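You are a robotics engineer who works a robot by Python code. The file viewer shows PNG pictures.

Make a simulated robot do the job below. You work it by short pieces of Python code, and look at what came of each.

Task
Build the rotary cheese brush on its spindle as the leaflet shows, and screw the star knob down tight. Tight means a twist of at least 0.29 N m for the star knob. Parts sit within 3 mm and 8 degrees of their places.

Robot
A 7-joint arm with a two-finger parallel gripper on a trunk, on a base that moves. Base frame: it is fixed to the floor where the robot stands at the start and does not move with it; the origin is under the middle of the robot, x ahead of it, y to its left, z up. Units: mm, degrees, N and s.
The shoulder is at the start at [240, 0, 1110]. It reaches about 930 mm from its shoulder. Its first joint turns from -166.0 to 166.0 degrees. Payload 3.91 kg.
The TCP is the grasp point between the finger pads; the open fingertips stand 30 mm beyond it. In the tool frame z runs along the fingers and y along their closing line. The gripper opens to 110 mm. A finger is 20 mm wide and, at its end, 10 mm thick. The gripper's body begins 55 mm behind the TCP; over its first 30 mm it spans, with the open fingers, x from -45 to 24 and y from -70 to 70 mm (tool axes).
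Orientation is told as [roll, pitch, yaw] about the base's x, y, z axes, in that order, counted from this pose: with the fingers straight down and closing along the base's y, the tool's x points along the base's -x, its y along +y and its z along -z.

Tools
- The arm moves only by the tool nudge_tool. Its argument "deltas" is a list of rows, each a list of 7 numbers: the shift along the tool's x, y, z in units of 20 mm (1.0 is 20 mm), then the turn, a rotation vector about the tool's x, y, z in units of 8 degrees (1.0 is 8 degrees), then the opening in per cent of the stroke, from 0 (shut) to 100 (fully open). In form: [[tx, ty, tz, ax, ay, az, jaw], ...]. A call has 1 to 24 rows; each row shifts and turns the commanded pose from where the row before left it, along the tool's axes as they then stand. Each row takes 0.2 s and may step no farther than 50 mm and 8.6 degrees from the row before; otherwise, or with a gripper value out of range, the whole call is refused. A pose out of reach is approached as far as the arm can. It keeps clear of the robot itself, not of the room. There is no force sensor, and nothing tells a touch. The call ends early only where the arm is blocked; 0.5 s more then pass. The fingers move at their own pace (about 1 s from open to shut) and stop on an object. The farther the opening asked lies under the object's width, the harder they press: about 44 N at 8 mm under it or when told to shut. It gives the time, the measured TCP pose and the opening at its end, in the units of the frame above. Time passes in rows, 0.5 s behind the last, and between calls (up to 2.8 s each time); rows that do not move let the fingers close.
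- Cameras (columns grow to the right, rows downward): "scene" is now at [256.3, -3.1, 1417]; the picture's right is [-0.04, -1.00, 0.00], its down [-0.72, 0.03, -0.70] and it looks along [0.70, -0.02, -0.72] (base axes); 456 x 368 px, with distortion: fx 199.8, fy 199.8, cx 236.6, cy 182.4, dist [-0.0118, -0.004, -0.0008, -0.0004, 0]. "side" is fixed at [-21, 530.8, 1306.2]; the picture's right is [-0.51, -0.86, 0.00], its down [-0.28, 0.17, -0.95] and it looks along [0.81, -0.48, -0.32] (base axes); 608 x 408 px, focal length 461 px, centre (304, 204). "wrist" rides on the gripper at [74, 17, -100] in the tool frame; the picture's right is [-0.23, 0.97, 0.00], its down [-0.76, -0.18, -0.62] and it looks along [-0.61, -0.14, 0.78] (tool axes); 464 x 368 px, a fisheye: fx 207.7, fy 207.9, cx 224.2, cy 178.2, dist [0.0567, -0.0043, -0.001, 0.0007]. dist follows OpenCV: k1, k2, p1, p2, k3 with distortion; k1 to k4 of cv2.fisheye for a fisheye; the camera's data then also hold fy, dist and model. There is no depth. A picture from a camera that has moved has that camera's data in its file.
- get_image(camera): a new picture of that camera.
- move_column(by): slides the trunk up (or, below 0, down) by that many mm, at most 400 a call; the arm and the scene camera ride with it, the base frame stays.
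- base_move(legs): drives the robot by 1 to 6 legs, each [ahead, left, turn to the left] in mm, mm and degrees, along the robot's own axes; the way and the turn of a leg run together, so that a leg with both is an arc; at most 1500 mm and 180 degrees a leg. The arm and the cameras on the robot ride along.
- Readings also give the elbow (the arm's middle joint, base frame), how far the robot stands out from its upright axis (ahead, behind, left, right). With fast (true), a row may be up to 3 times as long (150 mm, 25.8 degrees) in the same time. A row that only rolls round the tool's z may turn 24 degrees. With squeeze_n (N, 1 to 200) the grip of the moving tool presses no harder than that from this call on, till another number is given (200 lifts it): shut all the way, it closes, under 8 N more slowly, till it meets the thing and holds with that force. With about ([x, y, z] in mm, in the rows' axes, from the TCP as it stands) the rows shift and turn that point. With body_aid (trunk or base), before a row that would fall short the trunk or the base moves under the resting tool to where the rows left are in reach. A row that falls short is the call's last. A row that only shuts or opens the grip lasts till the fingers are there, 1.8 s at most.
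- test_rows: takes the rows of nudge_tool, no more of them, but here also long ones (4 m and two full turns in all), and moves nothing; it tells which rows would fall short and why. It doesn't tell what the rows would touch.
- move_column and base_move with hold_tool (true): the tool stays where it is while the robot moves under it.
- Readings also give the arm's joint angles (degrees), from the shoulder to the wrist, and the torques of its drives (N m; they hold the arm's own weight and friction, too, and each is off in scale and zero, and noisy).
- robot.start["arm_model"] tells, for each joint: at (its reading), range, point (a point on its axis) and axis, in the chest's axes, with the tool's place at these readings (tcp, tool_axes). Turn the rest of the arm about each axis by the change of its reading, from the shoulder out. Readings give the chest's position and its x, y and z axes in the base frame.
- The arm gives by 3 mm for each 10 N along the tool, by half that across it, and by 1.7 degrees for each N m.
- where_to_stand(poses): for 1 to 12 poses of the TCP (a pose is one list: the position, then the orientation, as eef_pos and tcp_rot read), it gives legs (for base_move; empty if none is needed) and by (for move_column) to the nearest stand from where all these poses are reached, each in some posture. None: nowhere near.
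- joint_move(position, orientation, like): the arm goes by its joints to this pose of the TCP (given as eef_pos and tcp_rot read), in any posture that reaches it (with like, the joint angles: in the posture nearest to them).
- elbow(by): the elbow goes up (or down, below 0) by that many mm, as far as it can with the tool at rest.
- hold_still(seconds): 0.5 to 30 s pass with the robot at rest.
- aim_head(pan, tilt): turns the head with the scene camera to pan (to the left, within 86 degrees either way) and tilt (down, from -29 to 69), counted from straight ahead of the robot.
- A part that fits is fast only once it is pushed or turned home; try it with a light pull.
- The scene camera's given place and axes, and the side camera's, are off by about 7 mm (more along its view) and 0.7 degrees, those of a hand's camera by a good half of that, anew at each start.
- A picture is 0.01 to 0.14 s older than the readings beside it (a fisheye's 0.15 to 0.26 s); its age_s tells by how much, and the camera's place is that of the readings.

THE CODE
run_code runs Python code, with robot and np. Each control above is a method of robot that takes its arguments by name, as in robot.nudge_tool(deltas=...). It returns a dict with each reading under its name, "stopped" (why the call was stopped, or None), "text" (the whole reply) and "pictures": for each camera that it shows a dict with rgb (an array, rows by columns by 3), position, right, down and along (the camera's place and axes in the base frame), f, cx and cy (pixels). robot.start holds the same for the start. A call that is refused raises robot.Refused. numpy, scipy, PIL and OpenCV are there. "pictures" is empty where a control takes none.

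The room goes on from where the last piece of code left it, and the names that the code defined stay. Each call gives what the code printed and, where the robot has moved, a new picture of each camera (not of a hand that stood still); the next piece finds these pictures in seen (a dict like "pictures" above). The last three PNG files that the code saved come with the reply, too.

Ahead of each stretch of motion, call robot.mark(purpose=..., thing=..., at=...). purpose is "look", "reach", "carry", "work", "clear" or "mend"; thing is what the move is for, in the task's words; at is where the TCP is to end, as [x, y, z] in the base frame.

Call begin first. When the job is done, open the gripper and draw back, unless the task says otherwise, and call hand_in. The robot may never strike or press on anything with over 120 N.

Request:
begin()

```text
The code runs in /workdir/runs/start0.
time_s: 0.0
eef_pos: [478.9, -48.9, 1236.6]
tcp_rot: [0.1, 0.0, 0.0]
opening: 109.7
joint angles: [81.7, 111.8, -39.7, 121.9, -40.5, 114.2, -118.2]
joint torques: [-0.39, 9.56, 3.72, -6.65, 0.03, 0.02, 0.03]
elbow: [309.9, -319.8, 1269.6]
trunk travel left (down, up): [-625.0, 57.0]
robot x, y, heading: [3.3, 2.2, 0.0]
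stands out: [528.0, 340.0, 340.0, 388.0]
chest position: [140.8, 0.7, 1110.7]
chest axes: [[1.0, 0.0, 0.0], [0.0, 1.0, 0.0], [0.0, 0.0, 1.0]]
head pan, tilt: [-2.0, 45.8]
at 0 s; pictures: scene, wrist, side
```

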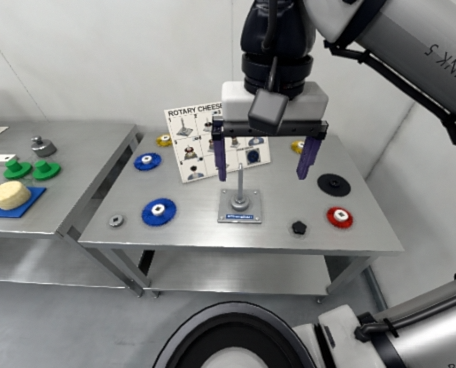

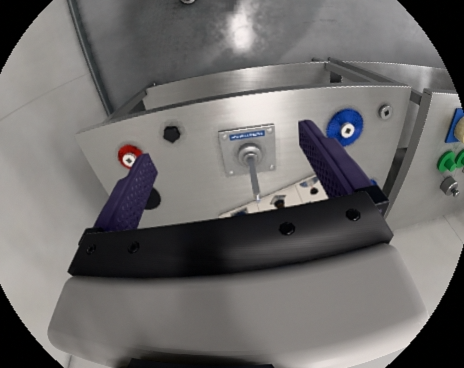

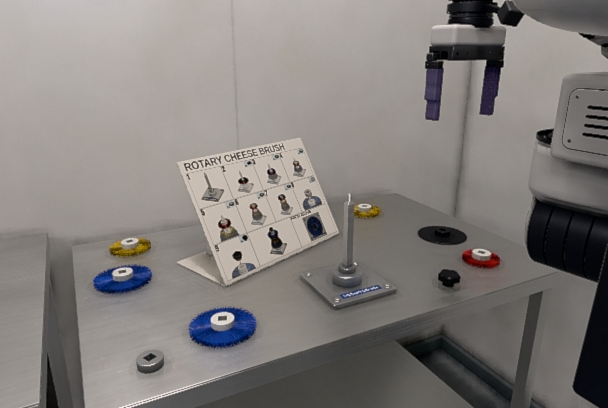

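```python
import numpy as np, cv2, json
from PIL import Image
print(robot.start.keys())
for k,v in robot.start.items():
    if k not in('pictures',): print(k, v)
P=robot.start['pictures']
for c in P:
    print(c,{k:v for k,v in P[c].items() if k!='rgb'}, P[c]['rgb'].shape)
def up(img,box=None,s=4,name='a.png'):
    im=Image.fromarray(img)
    if box: im=im.crop(box)
    im=im.resize((int(im.width*s),int(im.height*s)),Image.LANCZOS); im.save(name)
up(P['side']['rgb'],(165,125,355,295),6,'a.png')
up(P['scene']['rgb'],(70,90,410,270),4,'b.png')
up(P['side']['rgb'],(60,170,540,400),3,'c.png')
```

```text
dict_keys(['stopped', 'text', 'time_s', 'eef_pos', 'tcp_rot', 'opening', 'joint angles', 'joint torques', 'elbow', 'trunk travel left (down, up)', 'robot x, y, heading', 'stands out', 'chest position', 'chest axes', 'head pan, tilt', 'pictures', 'arm_model'])
stopped None
text time_s: 0.0
eef_pos: [478.9, -48.9, 1236.6]
tcp_rot: [0.1, 0.0, 0.0]
opening: 109.7
joint angles: [81.7, 111.8, -39.7, 121.9, -40.5, 114.2, -118.2]
joint torques: [-0.39, 9.56, 3.72, -6.65, 0.03, 0.02, 0.03]
elbow: [309.9, -319.8, 1269.6]
trunk travel left (down, up): [-625.0, 57.0]
robot x, y, heading: [3.3, 2.2, 0.0]
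stands out: [528.0, 340.0, 340.0, 388.0]
chest position: [140.8, 0.7, 1110.7]
chest axes: [[1.0, 0.0, 0.0], [0.0, 1.0, 0.0], [0.0, 0.0, 1.0]]
head pan, tilt: [-2.0, 45.8]
time_s 0.0
eef_pos [478.9, -48.9, 1236.6]
tcp_rot [0.1, 0.0, 0.0]
opening 109.7
joint angles [81.7, 111.8, -39.7, 121.9, -40.5, 114.2, -118.2]
joint torques [-0.39, 9.56, 3.72, -6.65, 0.03, 0.02, 0.03]
elbow [309.9, -319.8, 1269.6]
trunk travel left (down, up) [-625.0, 57.0]
robot x, y, heading [3.3, 2.2, 0.0]
stands out [528.0, 340.0, 340.0, 388.0]
chest position [140.8, 0.7, 1110.7]
chest axes [[1.0, 0.0, 0.0], [0.0, 1.0, 0.0], [0.0, 0.0, 1.0]]
head pan, tilt [-2.0, 45.8]
arm_model {'at': [81.71, 111.82, -39.67, 121.88, -40.53, 114.24, -118.18], 'range': [[-164.0, 164.0], [-66.0, 124.0], [-147.0, 147.0], [2.0, 147.0], [-164.0, 164.0], [-115.0, 115.0], [-172.0, 172.0]], 'point': [[100.0, 0.0, 100.0], [100.0, 0.0, 0.0], [114.5, -99.2, 40.1], [169.0, -317.5, 159.0], [233.7, -245.4, 230.8], [339.1, -48.6, 331.3], [339.1, -48.6, 261.3]], 'axis': [[0.0, 0.0, -1.0], [-0.9895, -0.1442, 0.0], [0.1339, -0.9186, 0.3717], [-0.7959, 0.1238, 0.5926], [0.4306, 0.8038, 0.4105], [-0.8815, 0.4723, 0.0], [0.0, 0.0, -1.0]], 'slides': [False, False, False, False, False, False, False], 'tcp': [339.1, -48.7, 126.3], 'tool_axes': [[-1.0, 0.0, 0.0], [0.0, 1.0, 0.0], [0.0, 0.0, -1.0]]}
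scene {'position': array([ 256.3,   -3.1, 1417. ]), 'right': array([-0.0356, -0.9994,  0.    ]), 'down': array([-0.7162,  0.0255, -0.6974]), 'along': array([ 0.697 , -0.0248, -0.7166]), 'f': 199.8, 'cx': 236.6, 'cy': 182.4, 'fy': 199.8, 'dist': array([-0.0118, -0.004 , -0.0008, -0.0004,  0.    ]), 'model': 'radial', 'age_s': 0.043} (368, 456, 3)
wrist {'position': array([ 405.5,  -30.9, 1337.3]), 'right': array([ 0.2278,  0.9737, -0.0017]), 'down': array([ 0.7617, -0.1772,  0.6232]), 'along': array([ 0.6065, -0.1432, -0.7821]), 'f': 207.7, 'cx': 224.2, 'cy': 178.2, 'fy': 207.9, 'dist': array([ 0.0567, -0.0043, -0.001 ,  0.0007]), 'model': 'fisheye', 'age_s': 0.233} (368, 464, 3)
side {'position': array([ -21. ,  530.8, 1306.2]), 'right': array([-0.5118, -0.8591,  0.    ]), 'down': array([-0.2787,  0.166 , -0.9459]), 'along': array([ 0.8127, -0.4841, -0.3244]), 'f': 461.3, 'cx': 304.0, 'cy': 204.0, 'age_s': 0.045} (408, 608, 3)
at 0 s; pictures: a.png, b.png, c.png
```

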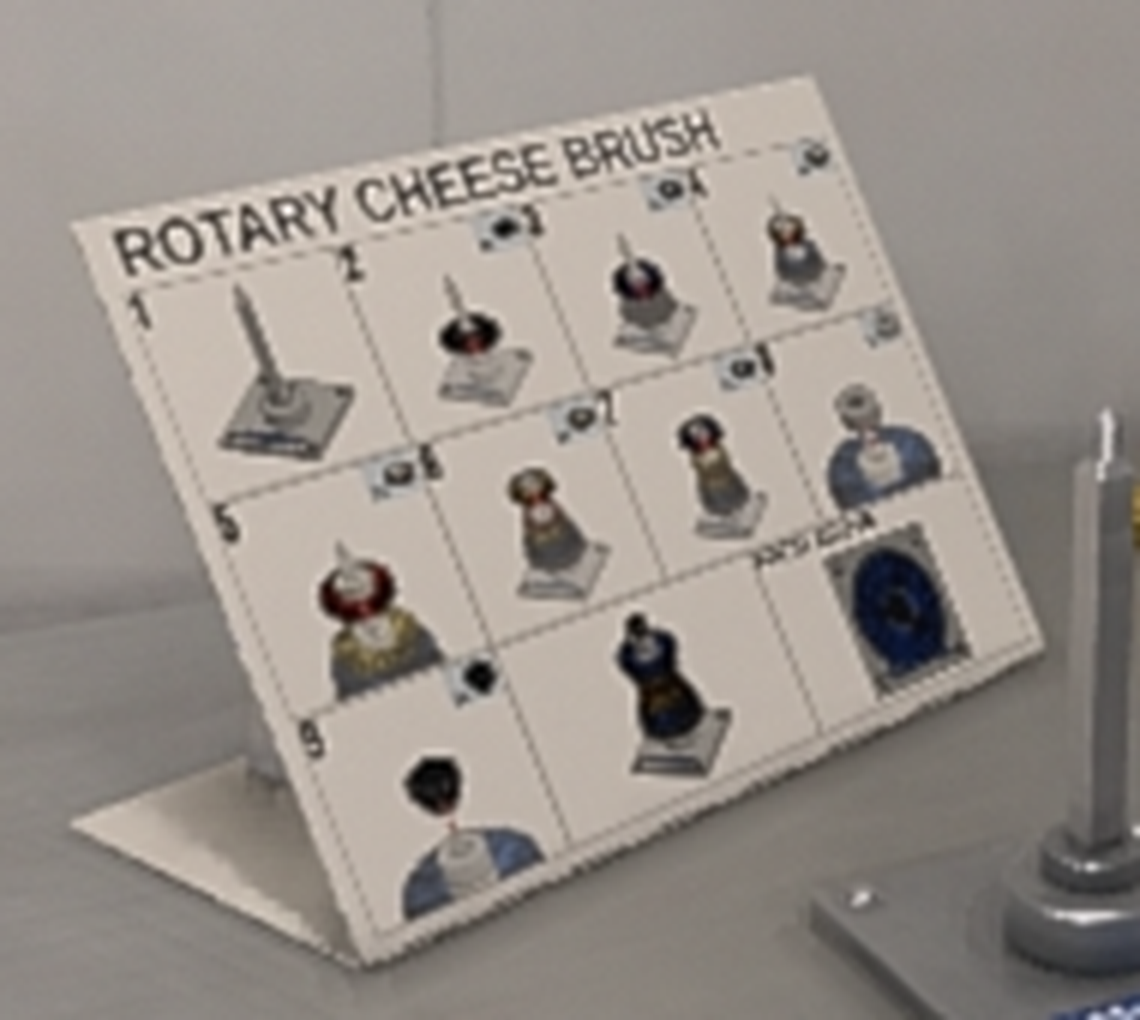

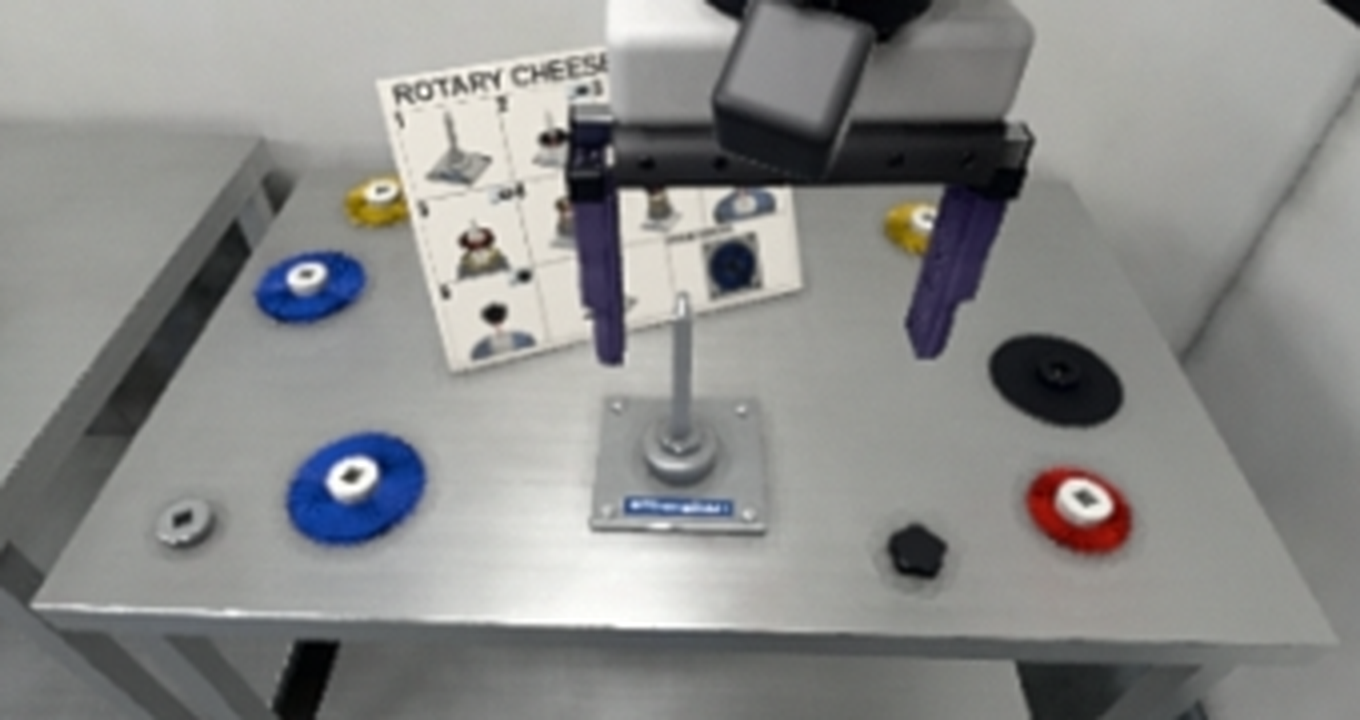

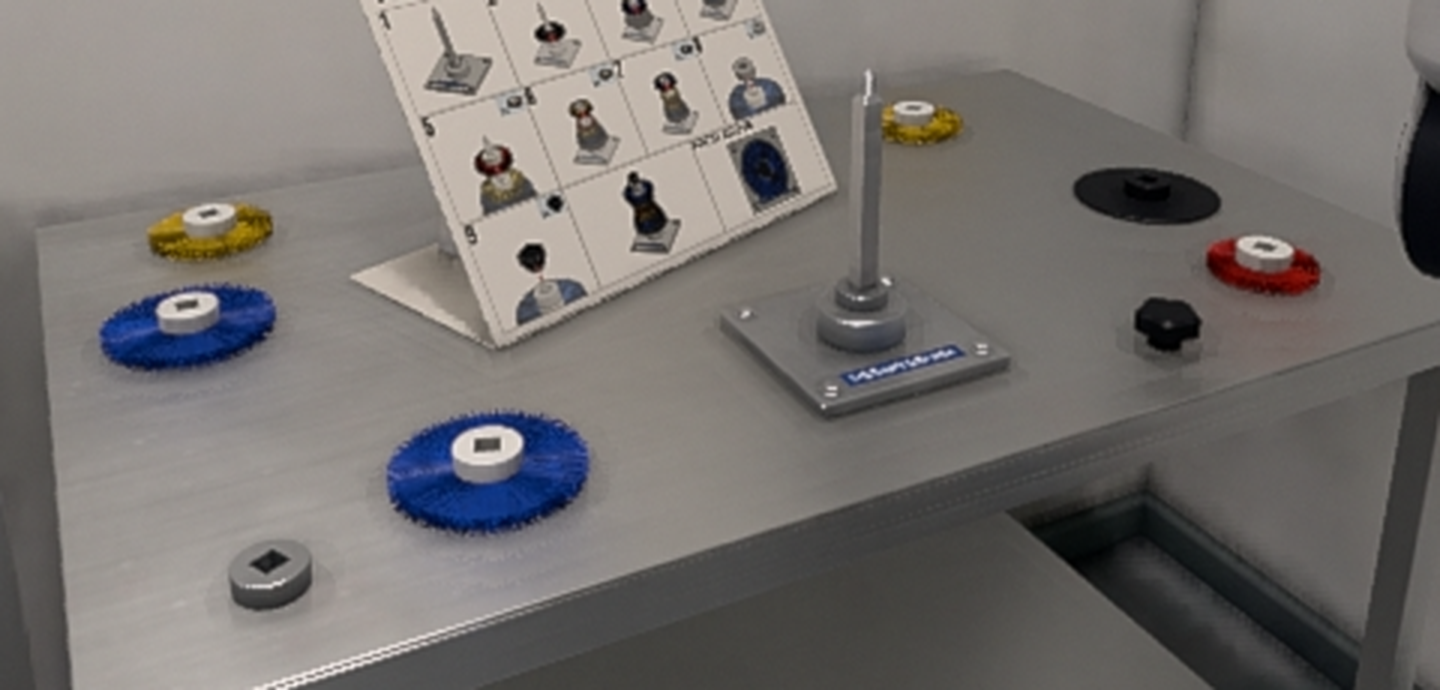

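```python
def grab(cam,n=1):
    ims=[]
    for i in range(n):
        r=robot.get_image(camera=cam); p=r['pictures'][cam]; ims.append(p['rgb'].astype(float))
    p=dict(p); p['rgb']=np.clip(np.mean(ims,0),0,255).round().astype(np.uint8); p['std']=np.std(ims,0).mean()
    return p
S0=grab('side',6); C0=grab('scene',6); W0=grab('wrist',6)
print(S0['std'],C0['std'],W0['std'])
r=robot.get_image(camera='scene'); print(r['text'])
def ray(p,uv):
    uv=np.array(uv,float).reshape(-1,1,2)
    K=np.array([[p['f'],0,p['cx']],[0,p.get('fy',p['f']),p['cy']],[0,0,1.]])
    if p.get('model')=='fisheye':
        x=(uv[:,0,0]-p['cx'])/p['f']; y=(uv[:,0,1]-p['cy'])/p['fy']
        td=np.hypot(x,y); th=td.copy(); k=p['dist']
        for _ in range(20):
            f=th*(1+k[0]*th**2+k[1]*th**4+k[2]*th**6+k[3]*th**8)-td
            th-=f/(1+3*k[0]*th**2+5*k[1]*th**4+7*k[2]*th**6+9*k[3]*th**8)
        s=np.sin(th)/np.maximum(td,1e-9)
        d=np.stack([x*s,y*s,np.cos(th)],1)
    else:
        n=cv2.undistortPoints(uv,K,np.array(p.get('dist',np.zeros(5)),float)).reshape(-1,2)
        d=np.c_[n,np.ones(len(n))]
    R=np.stack([p['right'],p['down'],p['along']],1)
    d=d@R.T; return d/np.linalg.norm(d,axis=1,keepdims=True)
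def proj(p,X):
    X=np.array(X,float).reshape(-1,3)
    R=np.stack([p['right'],p['down'],p['along']],1)
    c=(X-p['position'])@R
    if p.get('model')=='fisheye':
        r=np.hypot(c[:,0],c[:,1]); th=np.arctan2(r,c[:,2]); k=p['dist']
        td=th*(1+k[0]*th**2+k[1]*th**4+k[2]*th**6+k[3]*th**8)
        s=td/np.maximum(r,1e-9)
        return np.stack([p['cx']+p['f']*c[:,0]*s,p['cy']+p['fy']*c[:,1]*s],1)
    x=c[:,0]/c[:,2]; y=c[:,1]/c[:,2]
    k=p.get('dist',np.zeros(5)); r2=x*x+y*y
    g=1+k[0]*r2+k[1]*r2**2+k[4]*r2**3
    xd=x*g+2*k[2]*x*y+k[3]*(r2+2*x*x); yd=y*g+k[2]*(r2+2*y*y)+2*k[3]*x*y
    return np.stack([p['cx']+p['f']*xd,p['cy']+p.get('fy',p['f'])*yd],1)
def onz(p,uv,z):
    d=ray(p,uv); t=(z-p['position'][2])/d[:,2]; return p['position']+d*t[:,None]
def tri(obs):
    A=np.zeros((3,3)); b=np.zeros(3)
    for p,uv in obs:
        d=ray(p,uv)[0]; M=np.eye(3)-np.outer(d,d); A+=M; b+=M@p['position']
    X=np.linalg.solve(A,b)
    return X,[ (proj(p,X)[0]-uv).round(1).tolist() for p,uv in obs]
from PIL import ImageDraw
def zoom(p,box,s,name,pts=None,gain=1.0,gam=1.0,grid=10,lines=None):
    img=p['rgb'] if isinstance(p,dict) else p
    a=np.clip(((img/255.)*gain),0,1)**gam*255
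    im=Image.fromarray(a.astype(np.uint8)).crop(box); im=im.resize((int(im.width*s),int(im.height*s)),Image.BICUBIC)
    d=ImageDraw.Draw(im)
    f=lambda u,v:((u+.5-box[0])*s,(v+.5-box[1])*s)
    if grid:
        for u in range((box[0]//grid+1)*grid,box[2],grid):
            x,_=f(u,0); d.line([(x,0),(x,8)],fill=(255,0,255)); d.text((x+2,8),str(u),fill=(255,0,255))
        for v in range((box[1]//grid+1)*grid,box[3],grid):
            _,y=f(0,v); d.line([(0,y),(8,y)],fill=(255,0,255)); d.text((10,y-5),str(v),fill=(255,0,255))
    if pts is not None:
        for u,v in pts:
            x,y=f(u,v); d.ellipse([x-1.5,y-1.5,x+1.5,y+1.5],fill=(0,255,0))
    if lines is not None:
        for L in lines:
            d.line([f(u,v) for u,v in L],fill=(0,255,0),width=1)
    if name: im.save(name)
    return im
src=np.float32([[177,162],[300.3,137.5],[339,233],[224.5,286]])-0.5
H=cv2.getPerspectiveTransform(src,np.float32([[0,0],[1400,0],[1400,1100],[0,1100]]))
Image.fromarray(cv2.warpPerspective(S0['rgb'],H,(1400,1100),flags=cv2.INTER_CUBIC)).save('a.png')
zoom(W0,(90,80,420,240),4,'b.png')
zoom(C0,(90,100,370,260),5,'c.png')
```

```text
0.662379823029636 0.6802988289664319 8.522698269048817
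taken
at 0 s; pictures: a.png, b.png, c.png
```

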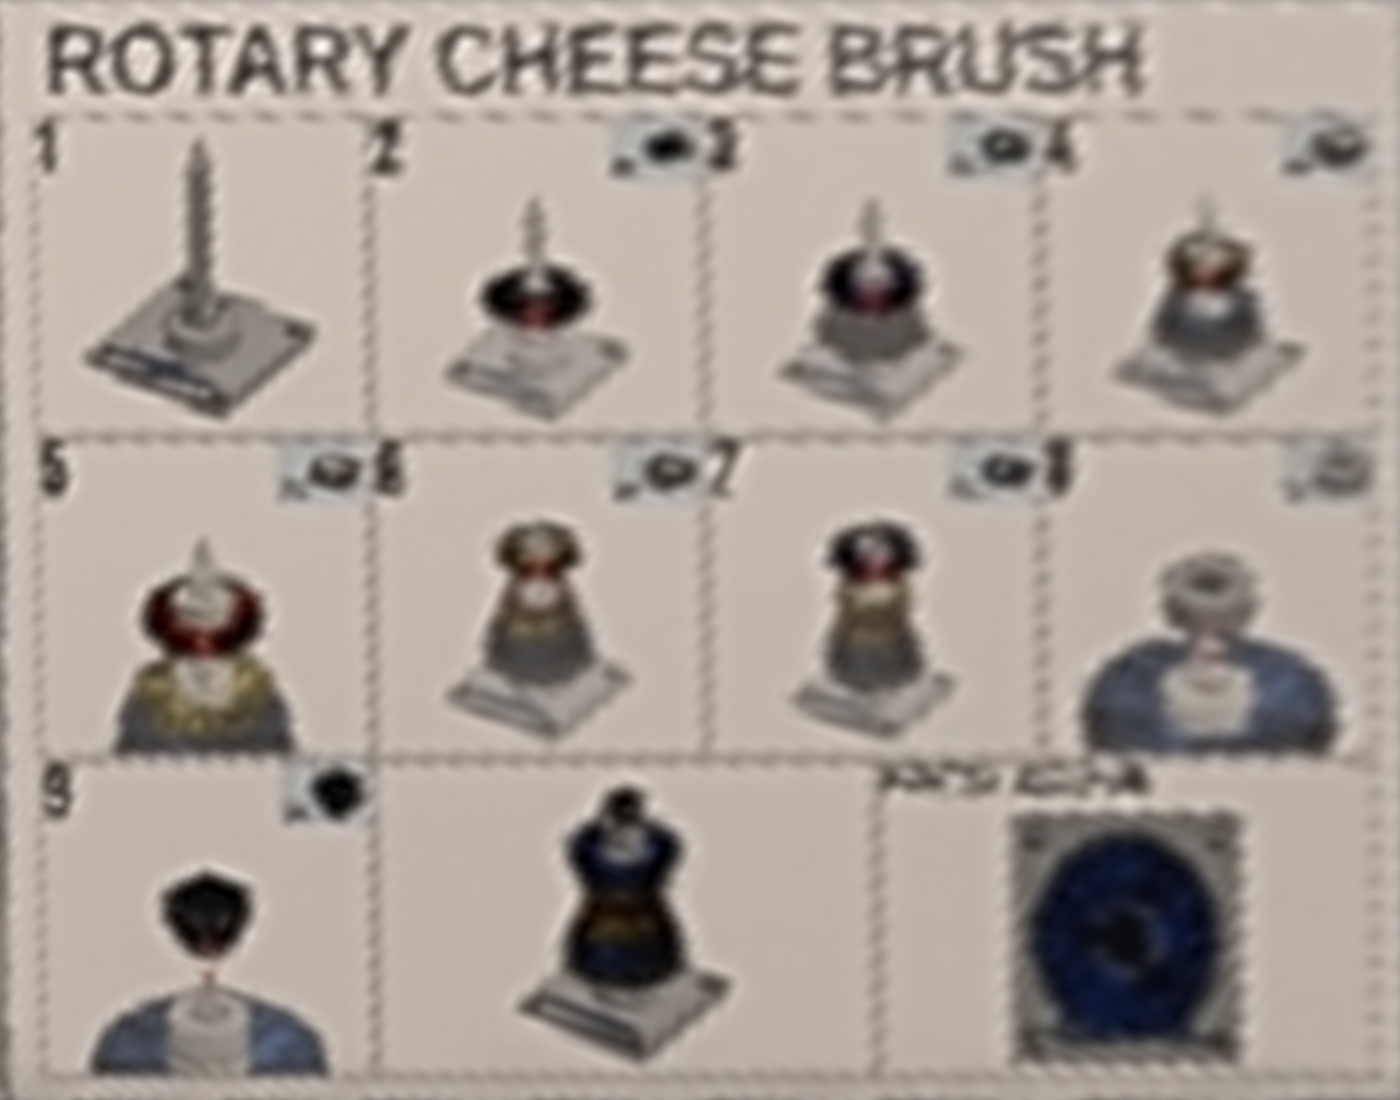

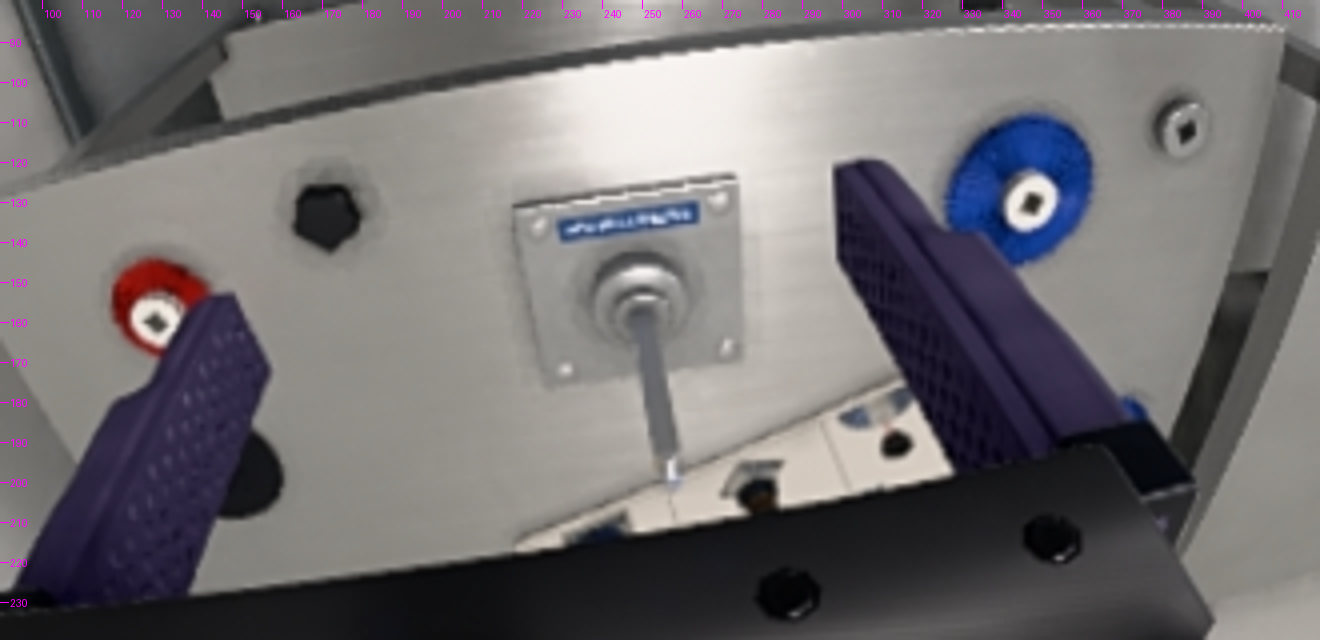

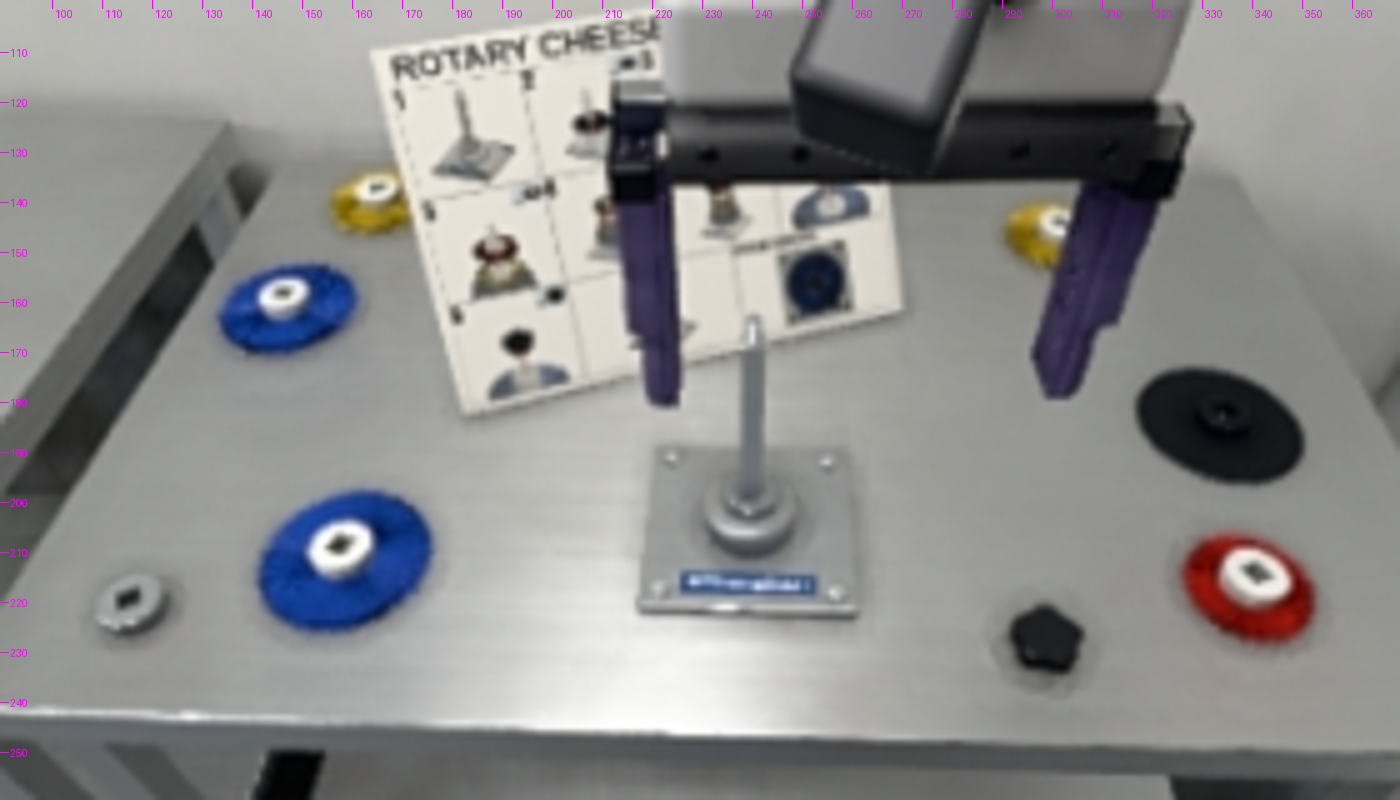

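```python
zoom(S0,(80,225,280,385),7,'a.png')
zoom(S0,(290,185,510,320),6,'b.png')
zoom(C0,(205,150,275,230),14,'c.png',grid=5)
```

```text
at 0 s; pictures: a.png, b.png, c.png
```

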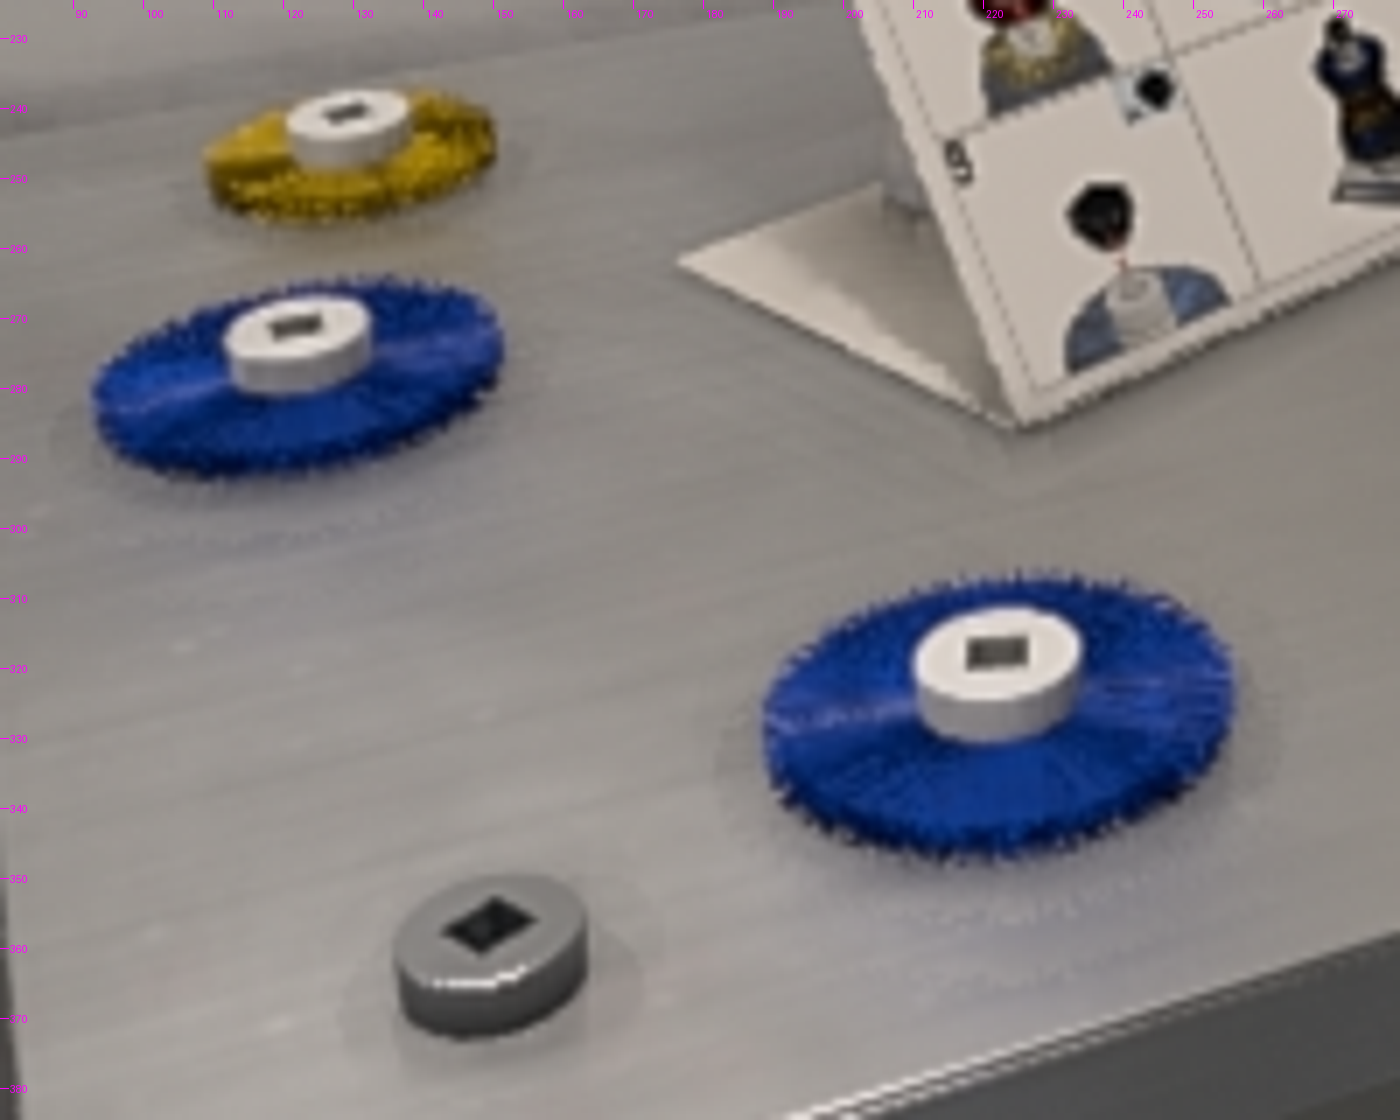

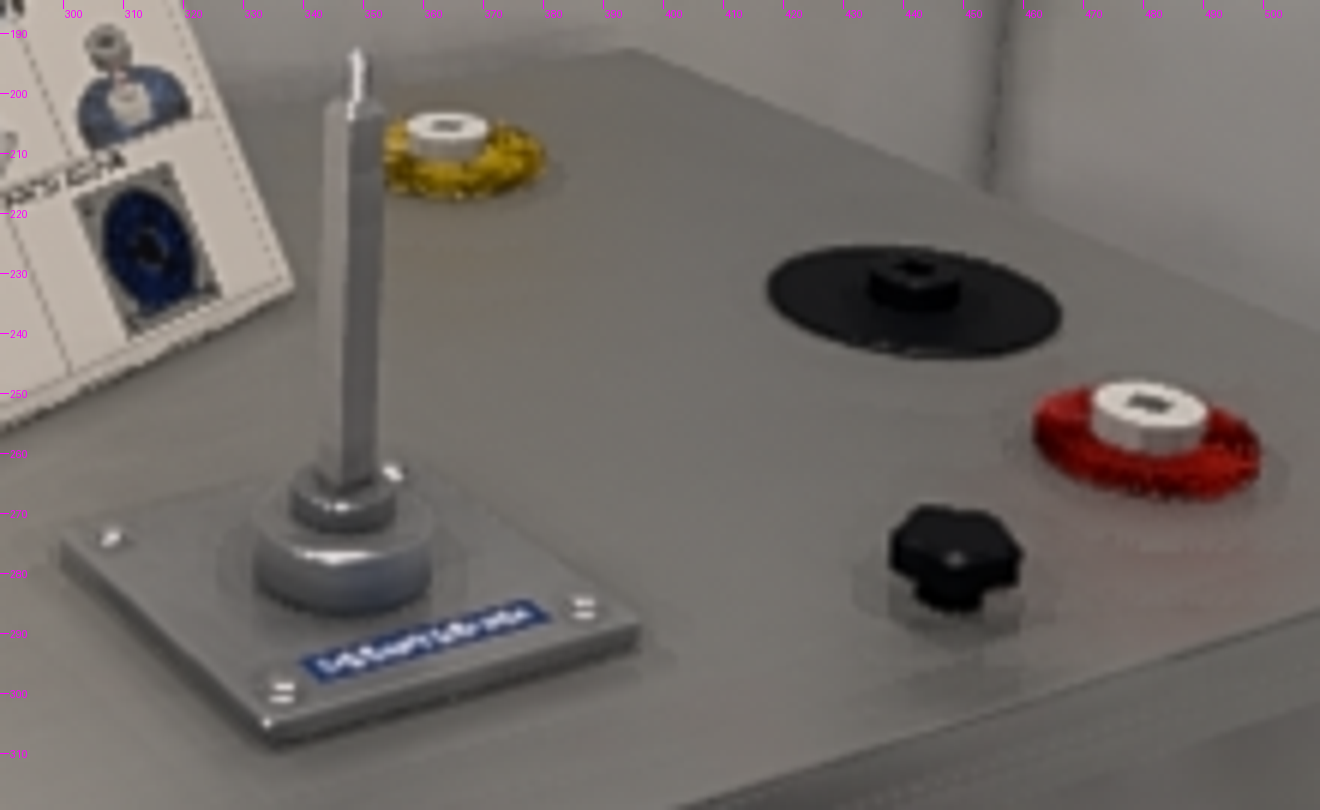

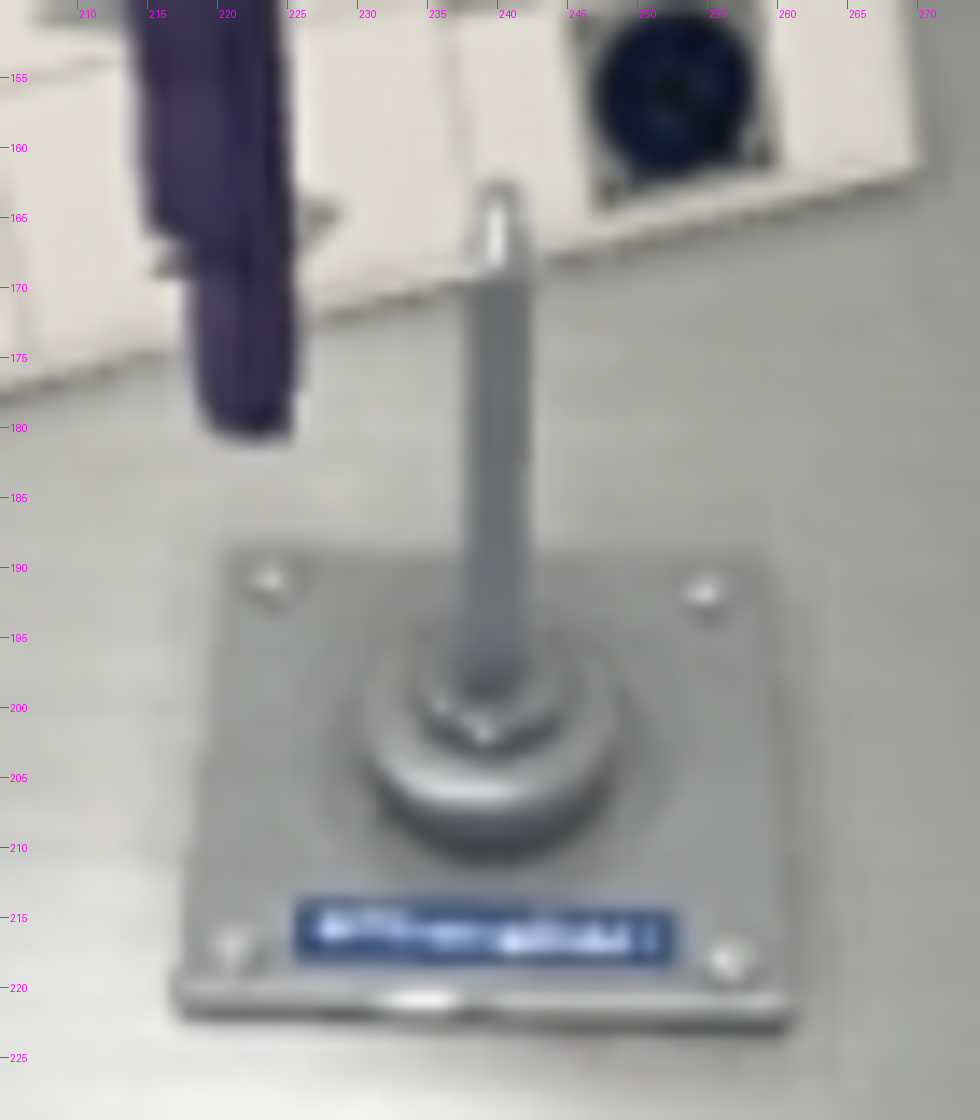

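```python
from scipy.optimize import least_squares
from scipy.spatial.transform import Rotation as Rot
obsS=dict(yL=(128.9,240.5),bF=(121.9,271.1),bN=(221.9,317.6),wa=(149.4,356.6),lBL=(225.2,285.9),tip=(349.0,192.3),yR=(364.0,205.3),bk=(442.0,229.2),red=(481.0,251.7),knob=(448.7,273.3),sFL=(308,274.2),sNL=(336.7,299.8),sNR=(386.7,285.7),sFR=(354.8,263.2),lBR=(338.5,233),lTL=(176.5,161.5))
obsC=dict(yL=(164.9,136.9),bF=(146.1,157.9),bN=(157.5,208.3),wa=(115.1,218.9),bk=(334.3,181.7),red=(340.7,213.9),yR=(301.9,143.7),knob=(298.9,226.9),sFL=(223.6,190.9),sFR=(254.8,191.7),sNL=(221,217),sNR=(256.5,218),tip=(240,162.3),lBL=(182.5,182.7),lBR=(270.5,161.1),lTL=(163.9,109.1))
obsW=dict(red=(128.8,160.3),knob=(171.3,133.8),bN=(347.5,130.3),wa=(386,112.3),sNR=(224.5,135.5),sNL=(269,129.5),sFL=(271.3,166.3),sFR=(230.8,172),tip=(257.8,201.3))
for k in obsS:
    o=[(S0,obsS[k]),(C0,obsC[k])]+([(W0,obsW[k])] if k in obsW else [])
    X,e=tri(o); print(k,X.round(1),e)
zoom(S0,(410,0,530,130),8,'a.png')
zoom(C0,(200,60,340,190),8,'b.png')
r=robot.get_image(camera='wrist')['pictures']['wrist']; zoom(r,(0,0,464,368),3,'c.png',grid=20)
```

```text
yL [1200.2  351.8  812.6] [[-0.3, -0.4], [0.1, 0.2]]
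bF [1019.7  402.3  814.1] [[-0.4, -0.5], [0.1, 0.2]]
bN [715.1 275.5 816. ] [[-0.3, -0.4], [0.1, 0.3], [-0.0, 0.1]]
wa [676.5 420.6 808.7] [[-0.2, -0.4], [0.2, 0.5], [0.2, 0.4]]
lBL [868.  209.9 793. ] [[-0.4, -0.5], [0.1, 0.3]]
tip [ 738.3  -32.2 1011.1] [[-0.5, -0.4], [0.4, 0.1], [0.2, -0.4]]
yR [1117.5 -377.2  807.9] [[-0.4, -0.3], [0.1, 0.2]]
bk [ 839.1 -444.8  805.2] [[-0.4, -0.2], [0.2, 0.2]]
red [ 671.7 -406.7  809.4] [[-0.4, -0.2], [1.0, -0.2], [0.8, -0.6]]
knob [ 619. -233.  817.] [[-0.1, 0.0], [0.5, -0.3], [0.5, -0.4]]
sFL [805.9  29.2 802.5] [[-0.7, -0.6], [0.4, 0.2], [0.1, -0.3]]
sNL [677.1  36.8 802.1] [[-0.8, -0.6], [0.6, 0.4], [0.5, -0.1]]
sNR [668.1 -91.9 803. ] [[-0.6, -0.4], [0.4, 0.3], [0.2, -0.1]]
sFR [ 798.8 -100.6  801.3] [[-0.9, -0.6], [0.8, 0.0], [0.4, -0.7]]
lBR [1005.5 -196.9  787.5] [[-0.5, -0.5], [0.2, 0.4]]
lTL [1015.6  254.3 1056.5] [[-0.3, -0.5], [0.2, 0.3]]
at 0 s; pictures: a.png, b.png, c.png
```

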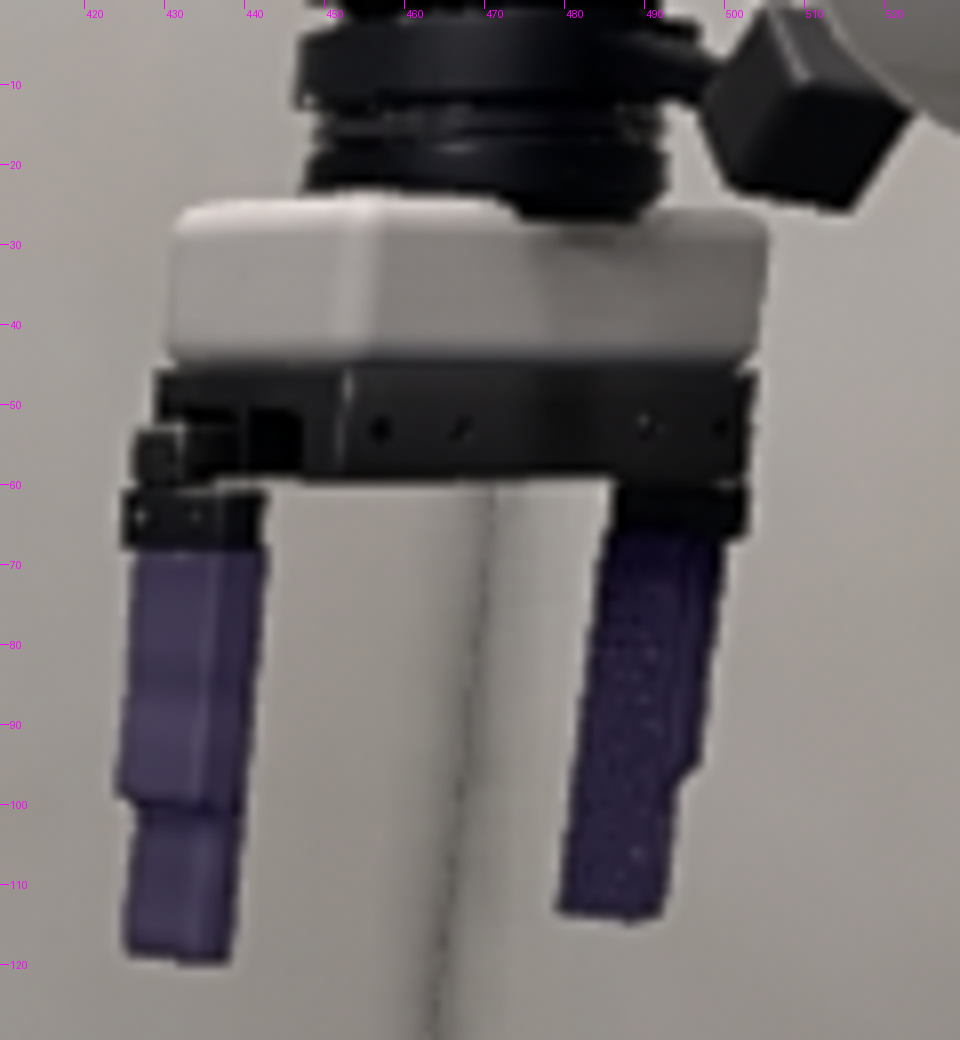

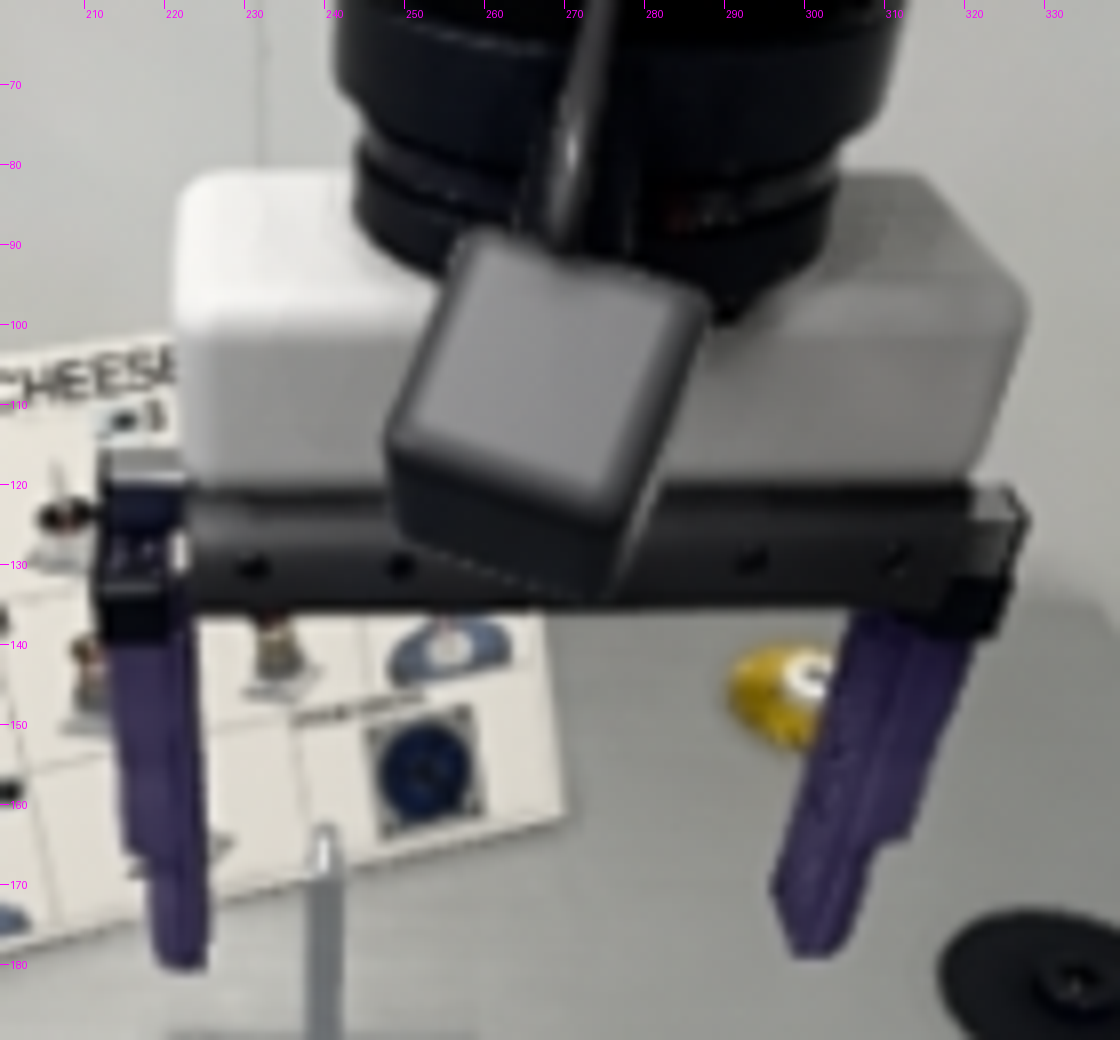

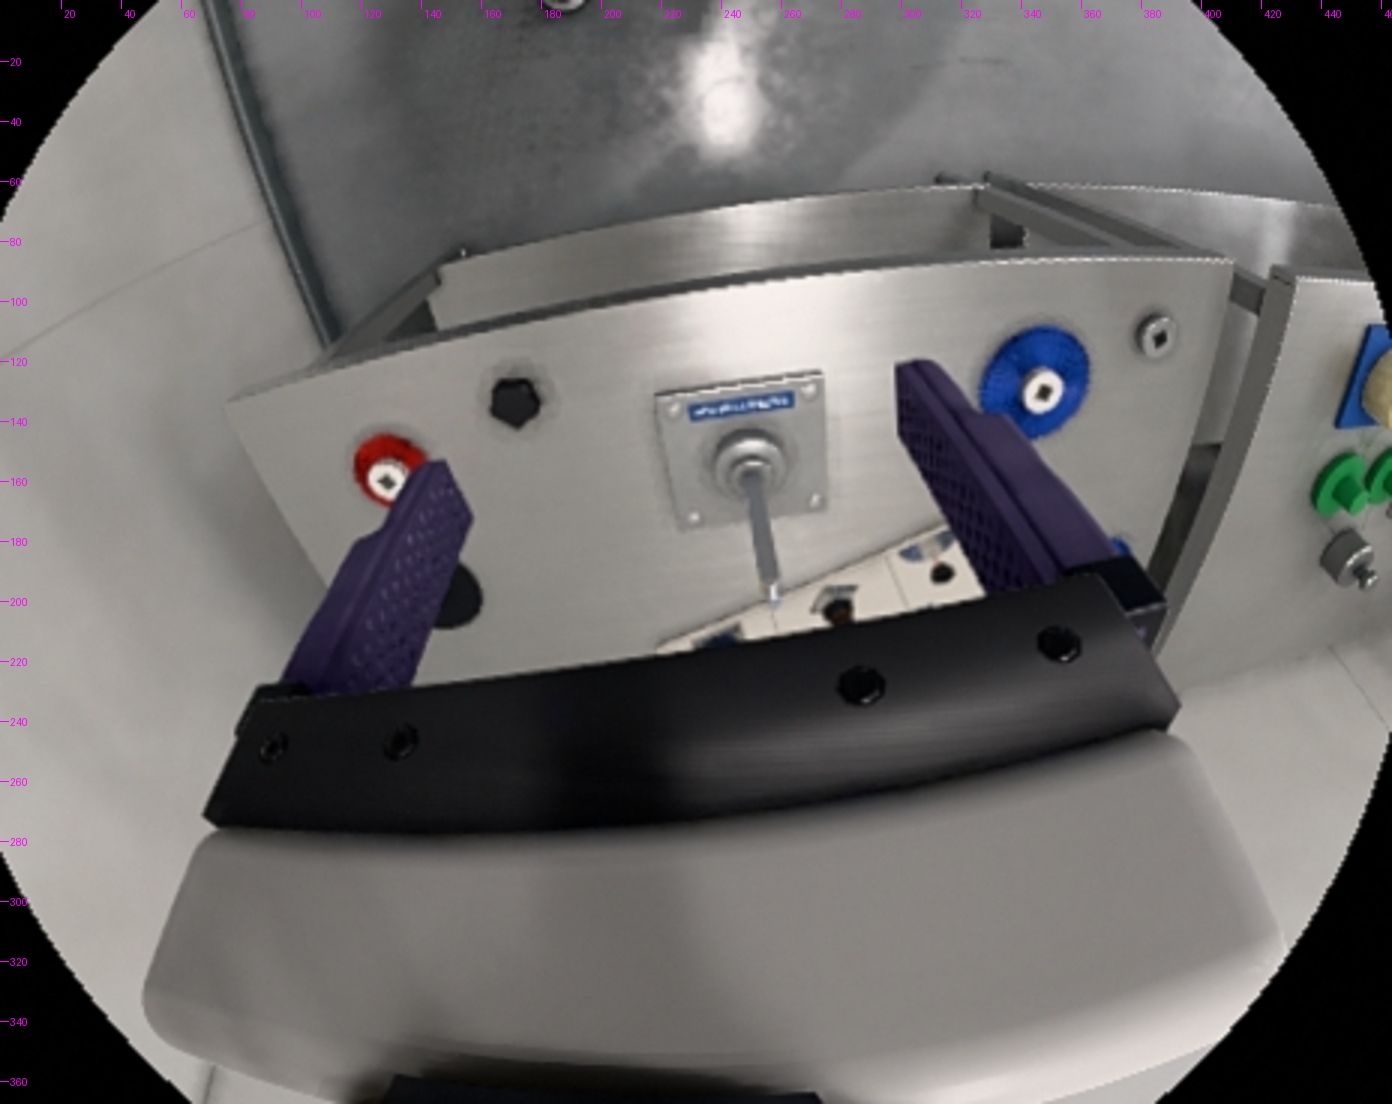

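```python
def circ(c,r,n=60,a0=0):
    a=np.linspace(0,2*np.pi,n+1)+a0; return np.c_[c[0]+r*np.cos(a),c[1]+r*np.sin(a),np.full(n+1,c[2])]
PTS={}
for k in obsS:
    o=[(S0,obsS[k]),(C0,obsC[k])]+([(W0,obsW[k])] if k in obsW else [])
    PTS[k]=tri(o)[0]
def rimw(p,uv1,uv2,z): 
    a=onz(p,[uv1,uv2],z); return np.linalg.norm(a[0]-a[1]).round(1)
print('bN',rimw(S0,(188,329),(256,324),803),'hub',rimw(S0,(209.7,319.5),(234,316.5),816))
print('bF',rimw(S0,(92.5,282),(151,274),801),'hub',rimw(S0,(111.5,273),(132,269.5),814))
print('yL',rimw(S0,(108.5,248.5),(150,243.5),800),'hub',rimw(S0,(120,241.7),(138,239.5),812.6))
print('red',rimw(S0,(461.5,255),(499,259.5),797),'hub',rimw(S0,(471.3,250.6),(490.3,253),809.4))
print('bk',rimw(S0,(417.2,232),(466.3,236.5),793),'hub',rimw(S0,(434.3,228.8),(449.3,230),805))
print('wa',rimw(S0,(135.5,359.5),(163,354.5),808.7))
print('knob',rimw(S0,(437.5,275),(459.5,276),815))
# table corners
print(onz(C0,[(78,241.5),(403,250.5),(337,135.5),(145.5,133)],790))
print(onz(S0,[(395.3,192.5),(72.5,245.5),(177,262),(205.5,250.7)],790))
print('leaflet TR',onz(S0,[(300,137)],1052))
# spindle heights
def zon(p,uv,xy):
    d=ray(p,uv)[0]; t=((np.array(xy)-p['position'][:2])@d[:2])/(d[:2]@d[:2]); return (p['position']+t*d)
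for n,uv in dict(tip=(349,192.3),sqtop=(348.6,201.5),shoulder=(346.8,264.5),boss=(346.5,271.5)).items(): print(n,zon(S0,uv,(738,-32)).round(1))
AM=robot.start['arm_model']
def FK(q,chest=np.array([140.,0,1110])):
    R=np.eye(3); t=np.zeros(3); pts=[]; axs=[]
    for i in range(7):
        p=np.array(AM['point'][i]); a=np.array(AM['axis'][i]); a=a/np.linalg.norm(a)
        pts.append(R@p+t+chest); axs.append(R@a)
        Ri=Rot.from_rotvec(a*np.radians(q[i]-AM['at'][i])).as_matrix()
        t=R@(p-Ri@p)+t; R=R@Ri
    return R@np.array(AM['tcp'])+t+chest, R@np.array(AM['tool_axes']).T, np.array(pts), np.array(axs)
for e in (2,10,20,30,45,60,90,120,147):
    q=list(AM['at']); q[3]=e; _,_,pp,_=FK(q); print(e,np.linalg.norm(pp[5]-pp[1]).round(0),end='; ')
R0=np.diag([-1.,1,-1])
def rpy2R(r): return Rot.from_euler('xyz',r,degrees=True).as_matrix()@R0
def R2rpy(R): return Rot.from_matrix(R@R0.T).as_euler('xyz',degrees=True)
print()
for k in ('yL','yR','bF'):
    print(k,robot.where_to_stand(poses=[list(PTS[k]+[0,0,22])+[0,0,0]])['text'])
```

```text
bN 127.2 hub 45.7
bF 126.2 hub 44.4
yL 104.5 hub 45.4
red 89.9 hub 45.6
bk 136.1 hub 41.7
wa 44.3
knob 48.6
[[ 602.48182453  528.29030235  790.        ]
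 [ 530.43326934 -566.10934512  790.        ]
 [1218.43221709 -610.55661219  790.        ]
 [1283.15421887  487.68547689  790.        ]]
[[1211.68019293 -598.77974056  790.        ]
 [1295.6316512   482.85645057  790.        ]
 [1048.54645894  266.82471041  790.        ]
 [1077.06919294  182.06195238  790.        ]]
leaflet TR [[1144.70952897 -149.85550633 1052.        ]]
tip [ 737.4  -32.8 1010.3]
sqtop [737.5 -32.6 989.5]
shoulder [737.1 -33.2 839.6]
boss [737.2 -33.  822. ]
2 721.0; 10 724.0; 20 721.0; 30 714.0; 45 692.0; 60 659.0; 90 559.0; 120 421.0; 147 272.0; 
yL legs: None
by: None
yR legs: [[225.0, -150.0, 0.0], [0.0, 0.0, -15.0]]
by: 0.0
bF legs: [[225.0, 300.0, 0.0]]
by: 0.0
at 0 s; pictures: scene, wrist, side
```

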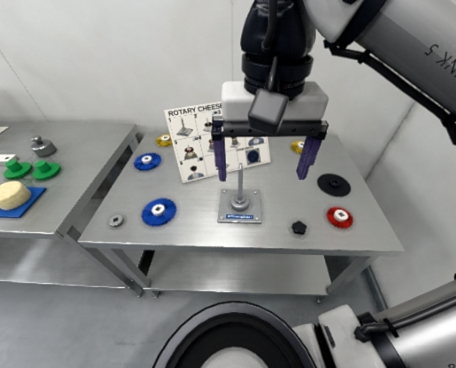

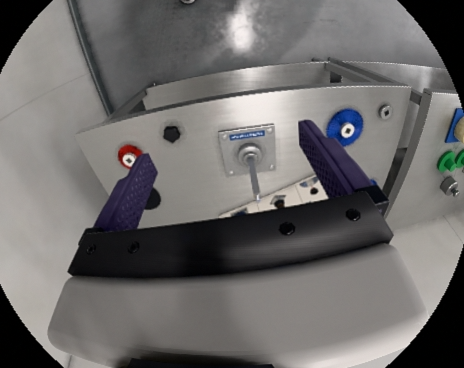

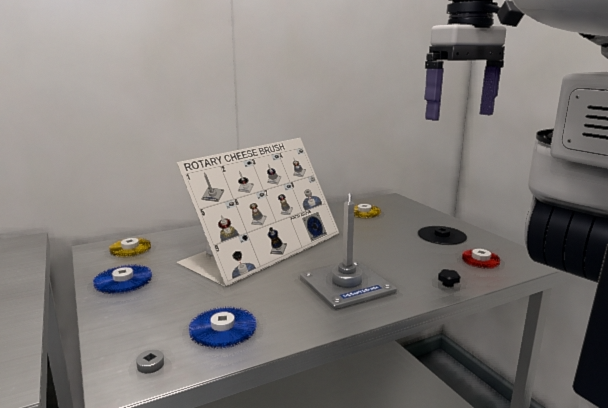

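```python
def ortho(p,c,half=30,res=0.2,gain=1,gam=1):
    n=int(2*half/res); g=(np.arange(n)+.5)*res-half
    # picture: up = +x, left = +y
    X=np.stack([c[0]-g[:,None]+0*g[None,:],c[1]-g[None,:]+0*g[:,None],np.full((n,n),c[2])],-1).reshape(-1,3)
    uv=proj(p,X).astype(np.float32).reshape(n,n,2)
    im=cv2.remap(p['rgb'],uv[...,0],uv[...,1],cv2.INTER_CUBIC)
    return (np.clip(im/255.*gain,0,1)**gam*255).astype(np.uint8)
names=['bk','bN','yR','red','yL','bF','wa']
rowsI=[]
for p,ob in ((S0,obsS),(C0,obsC)):
    rowsI.append(np.hstack([ortho(p,onz(p,ob[k],PTS[k][2])[0],30,0.3,gain=4 if k=='bk' else 1) for k in names]))
Image.fromarray(np.vstack(rowsI)).save('a.png')
print(robot.test_rows(deltas=[[1,0,0,0,0,1,100],[0,1,0,0,1,0,100]]))
```

```text
{'stopped': None, 'text': 'every row is in reach', 'every row is in reach': '', 'pictures': {}}
at 0 s; pictures: scene, wrist, side, a.png
```

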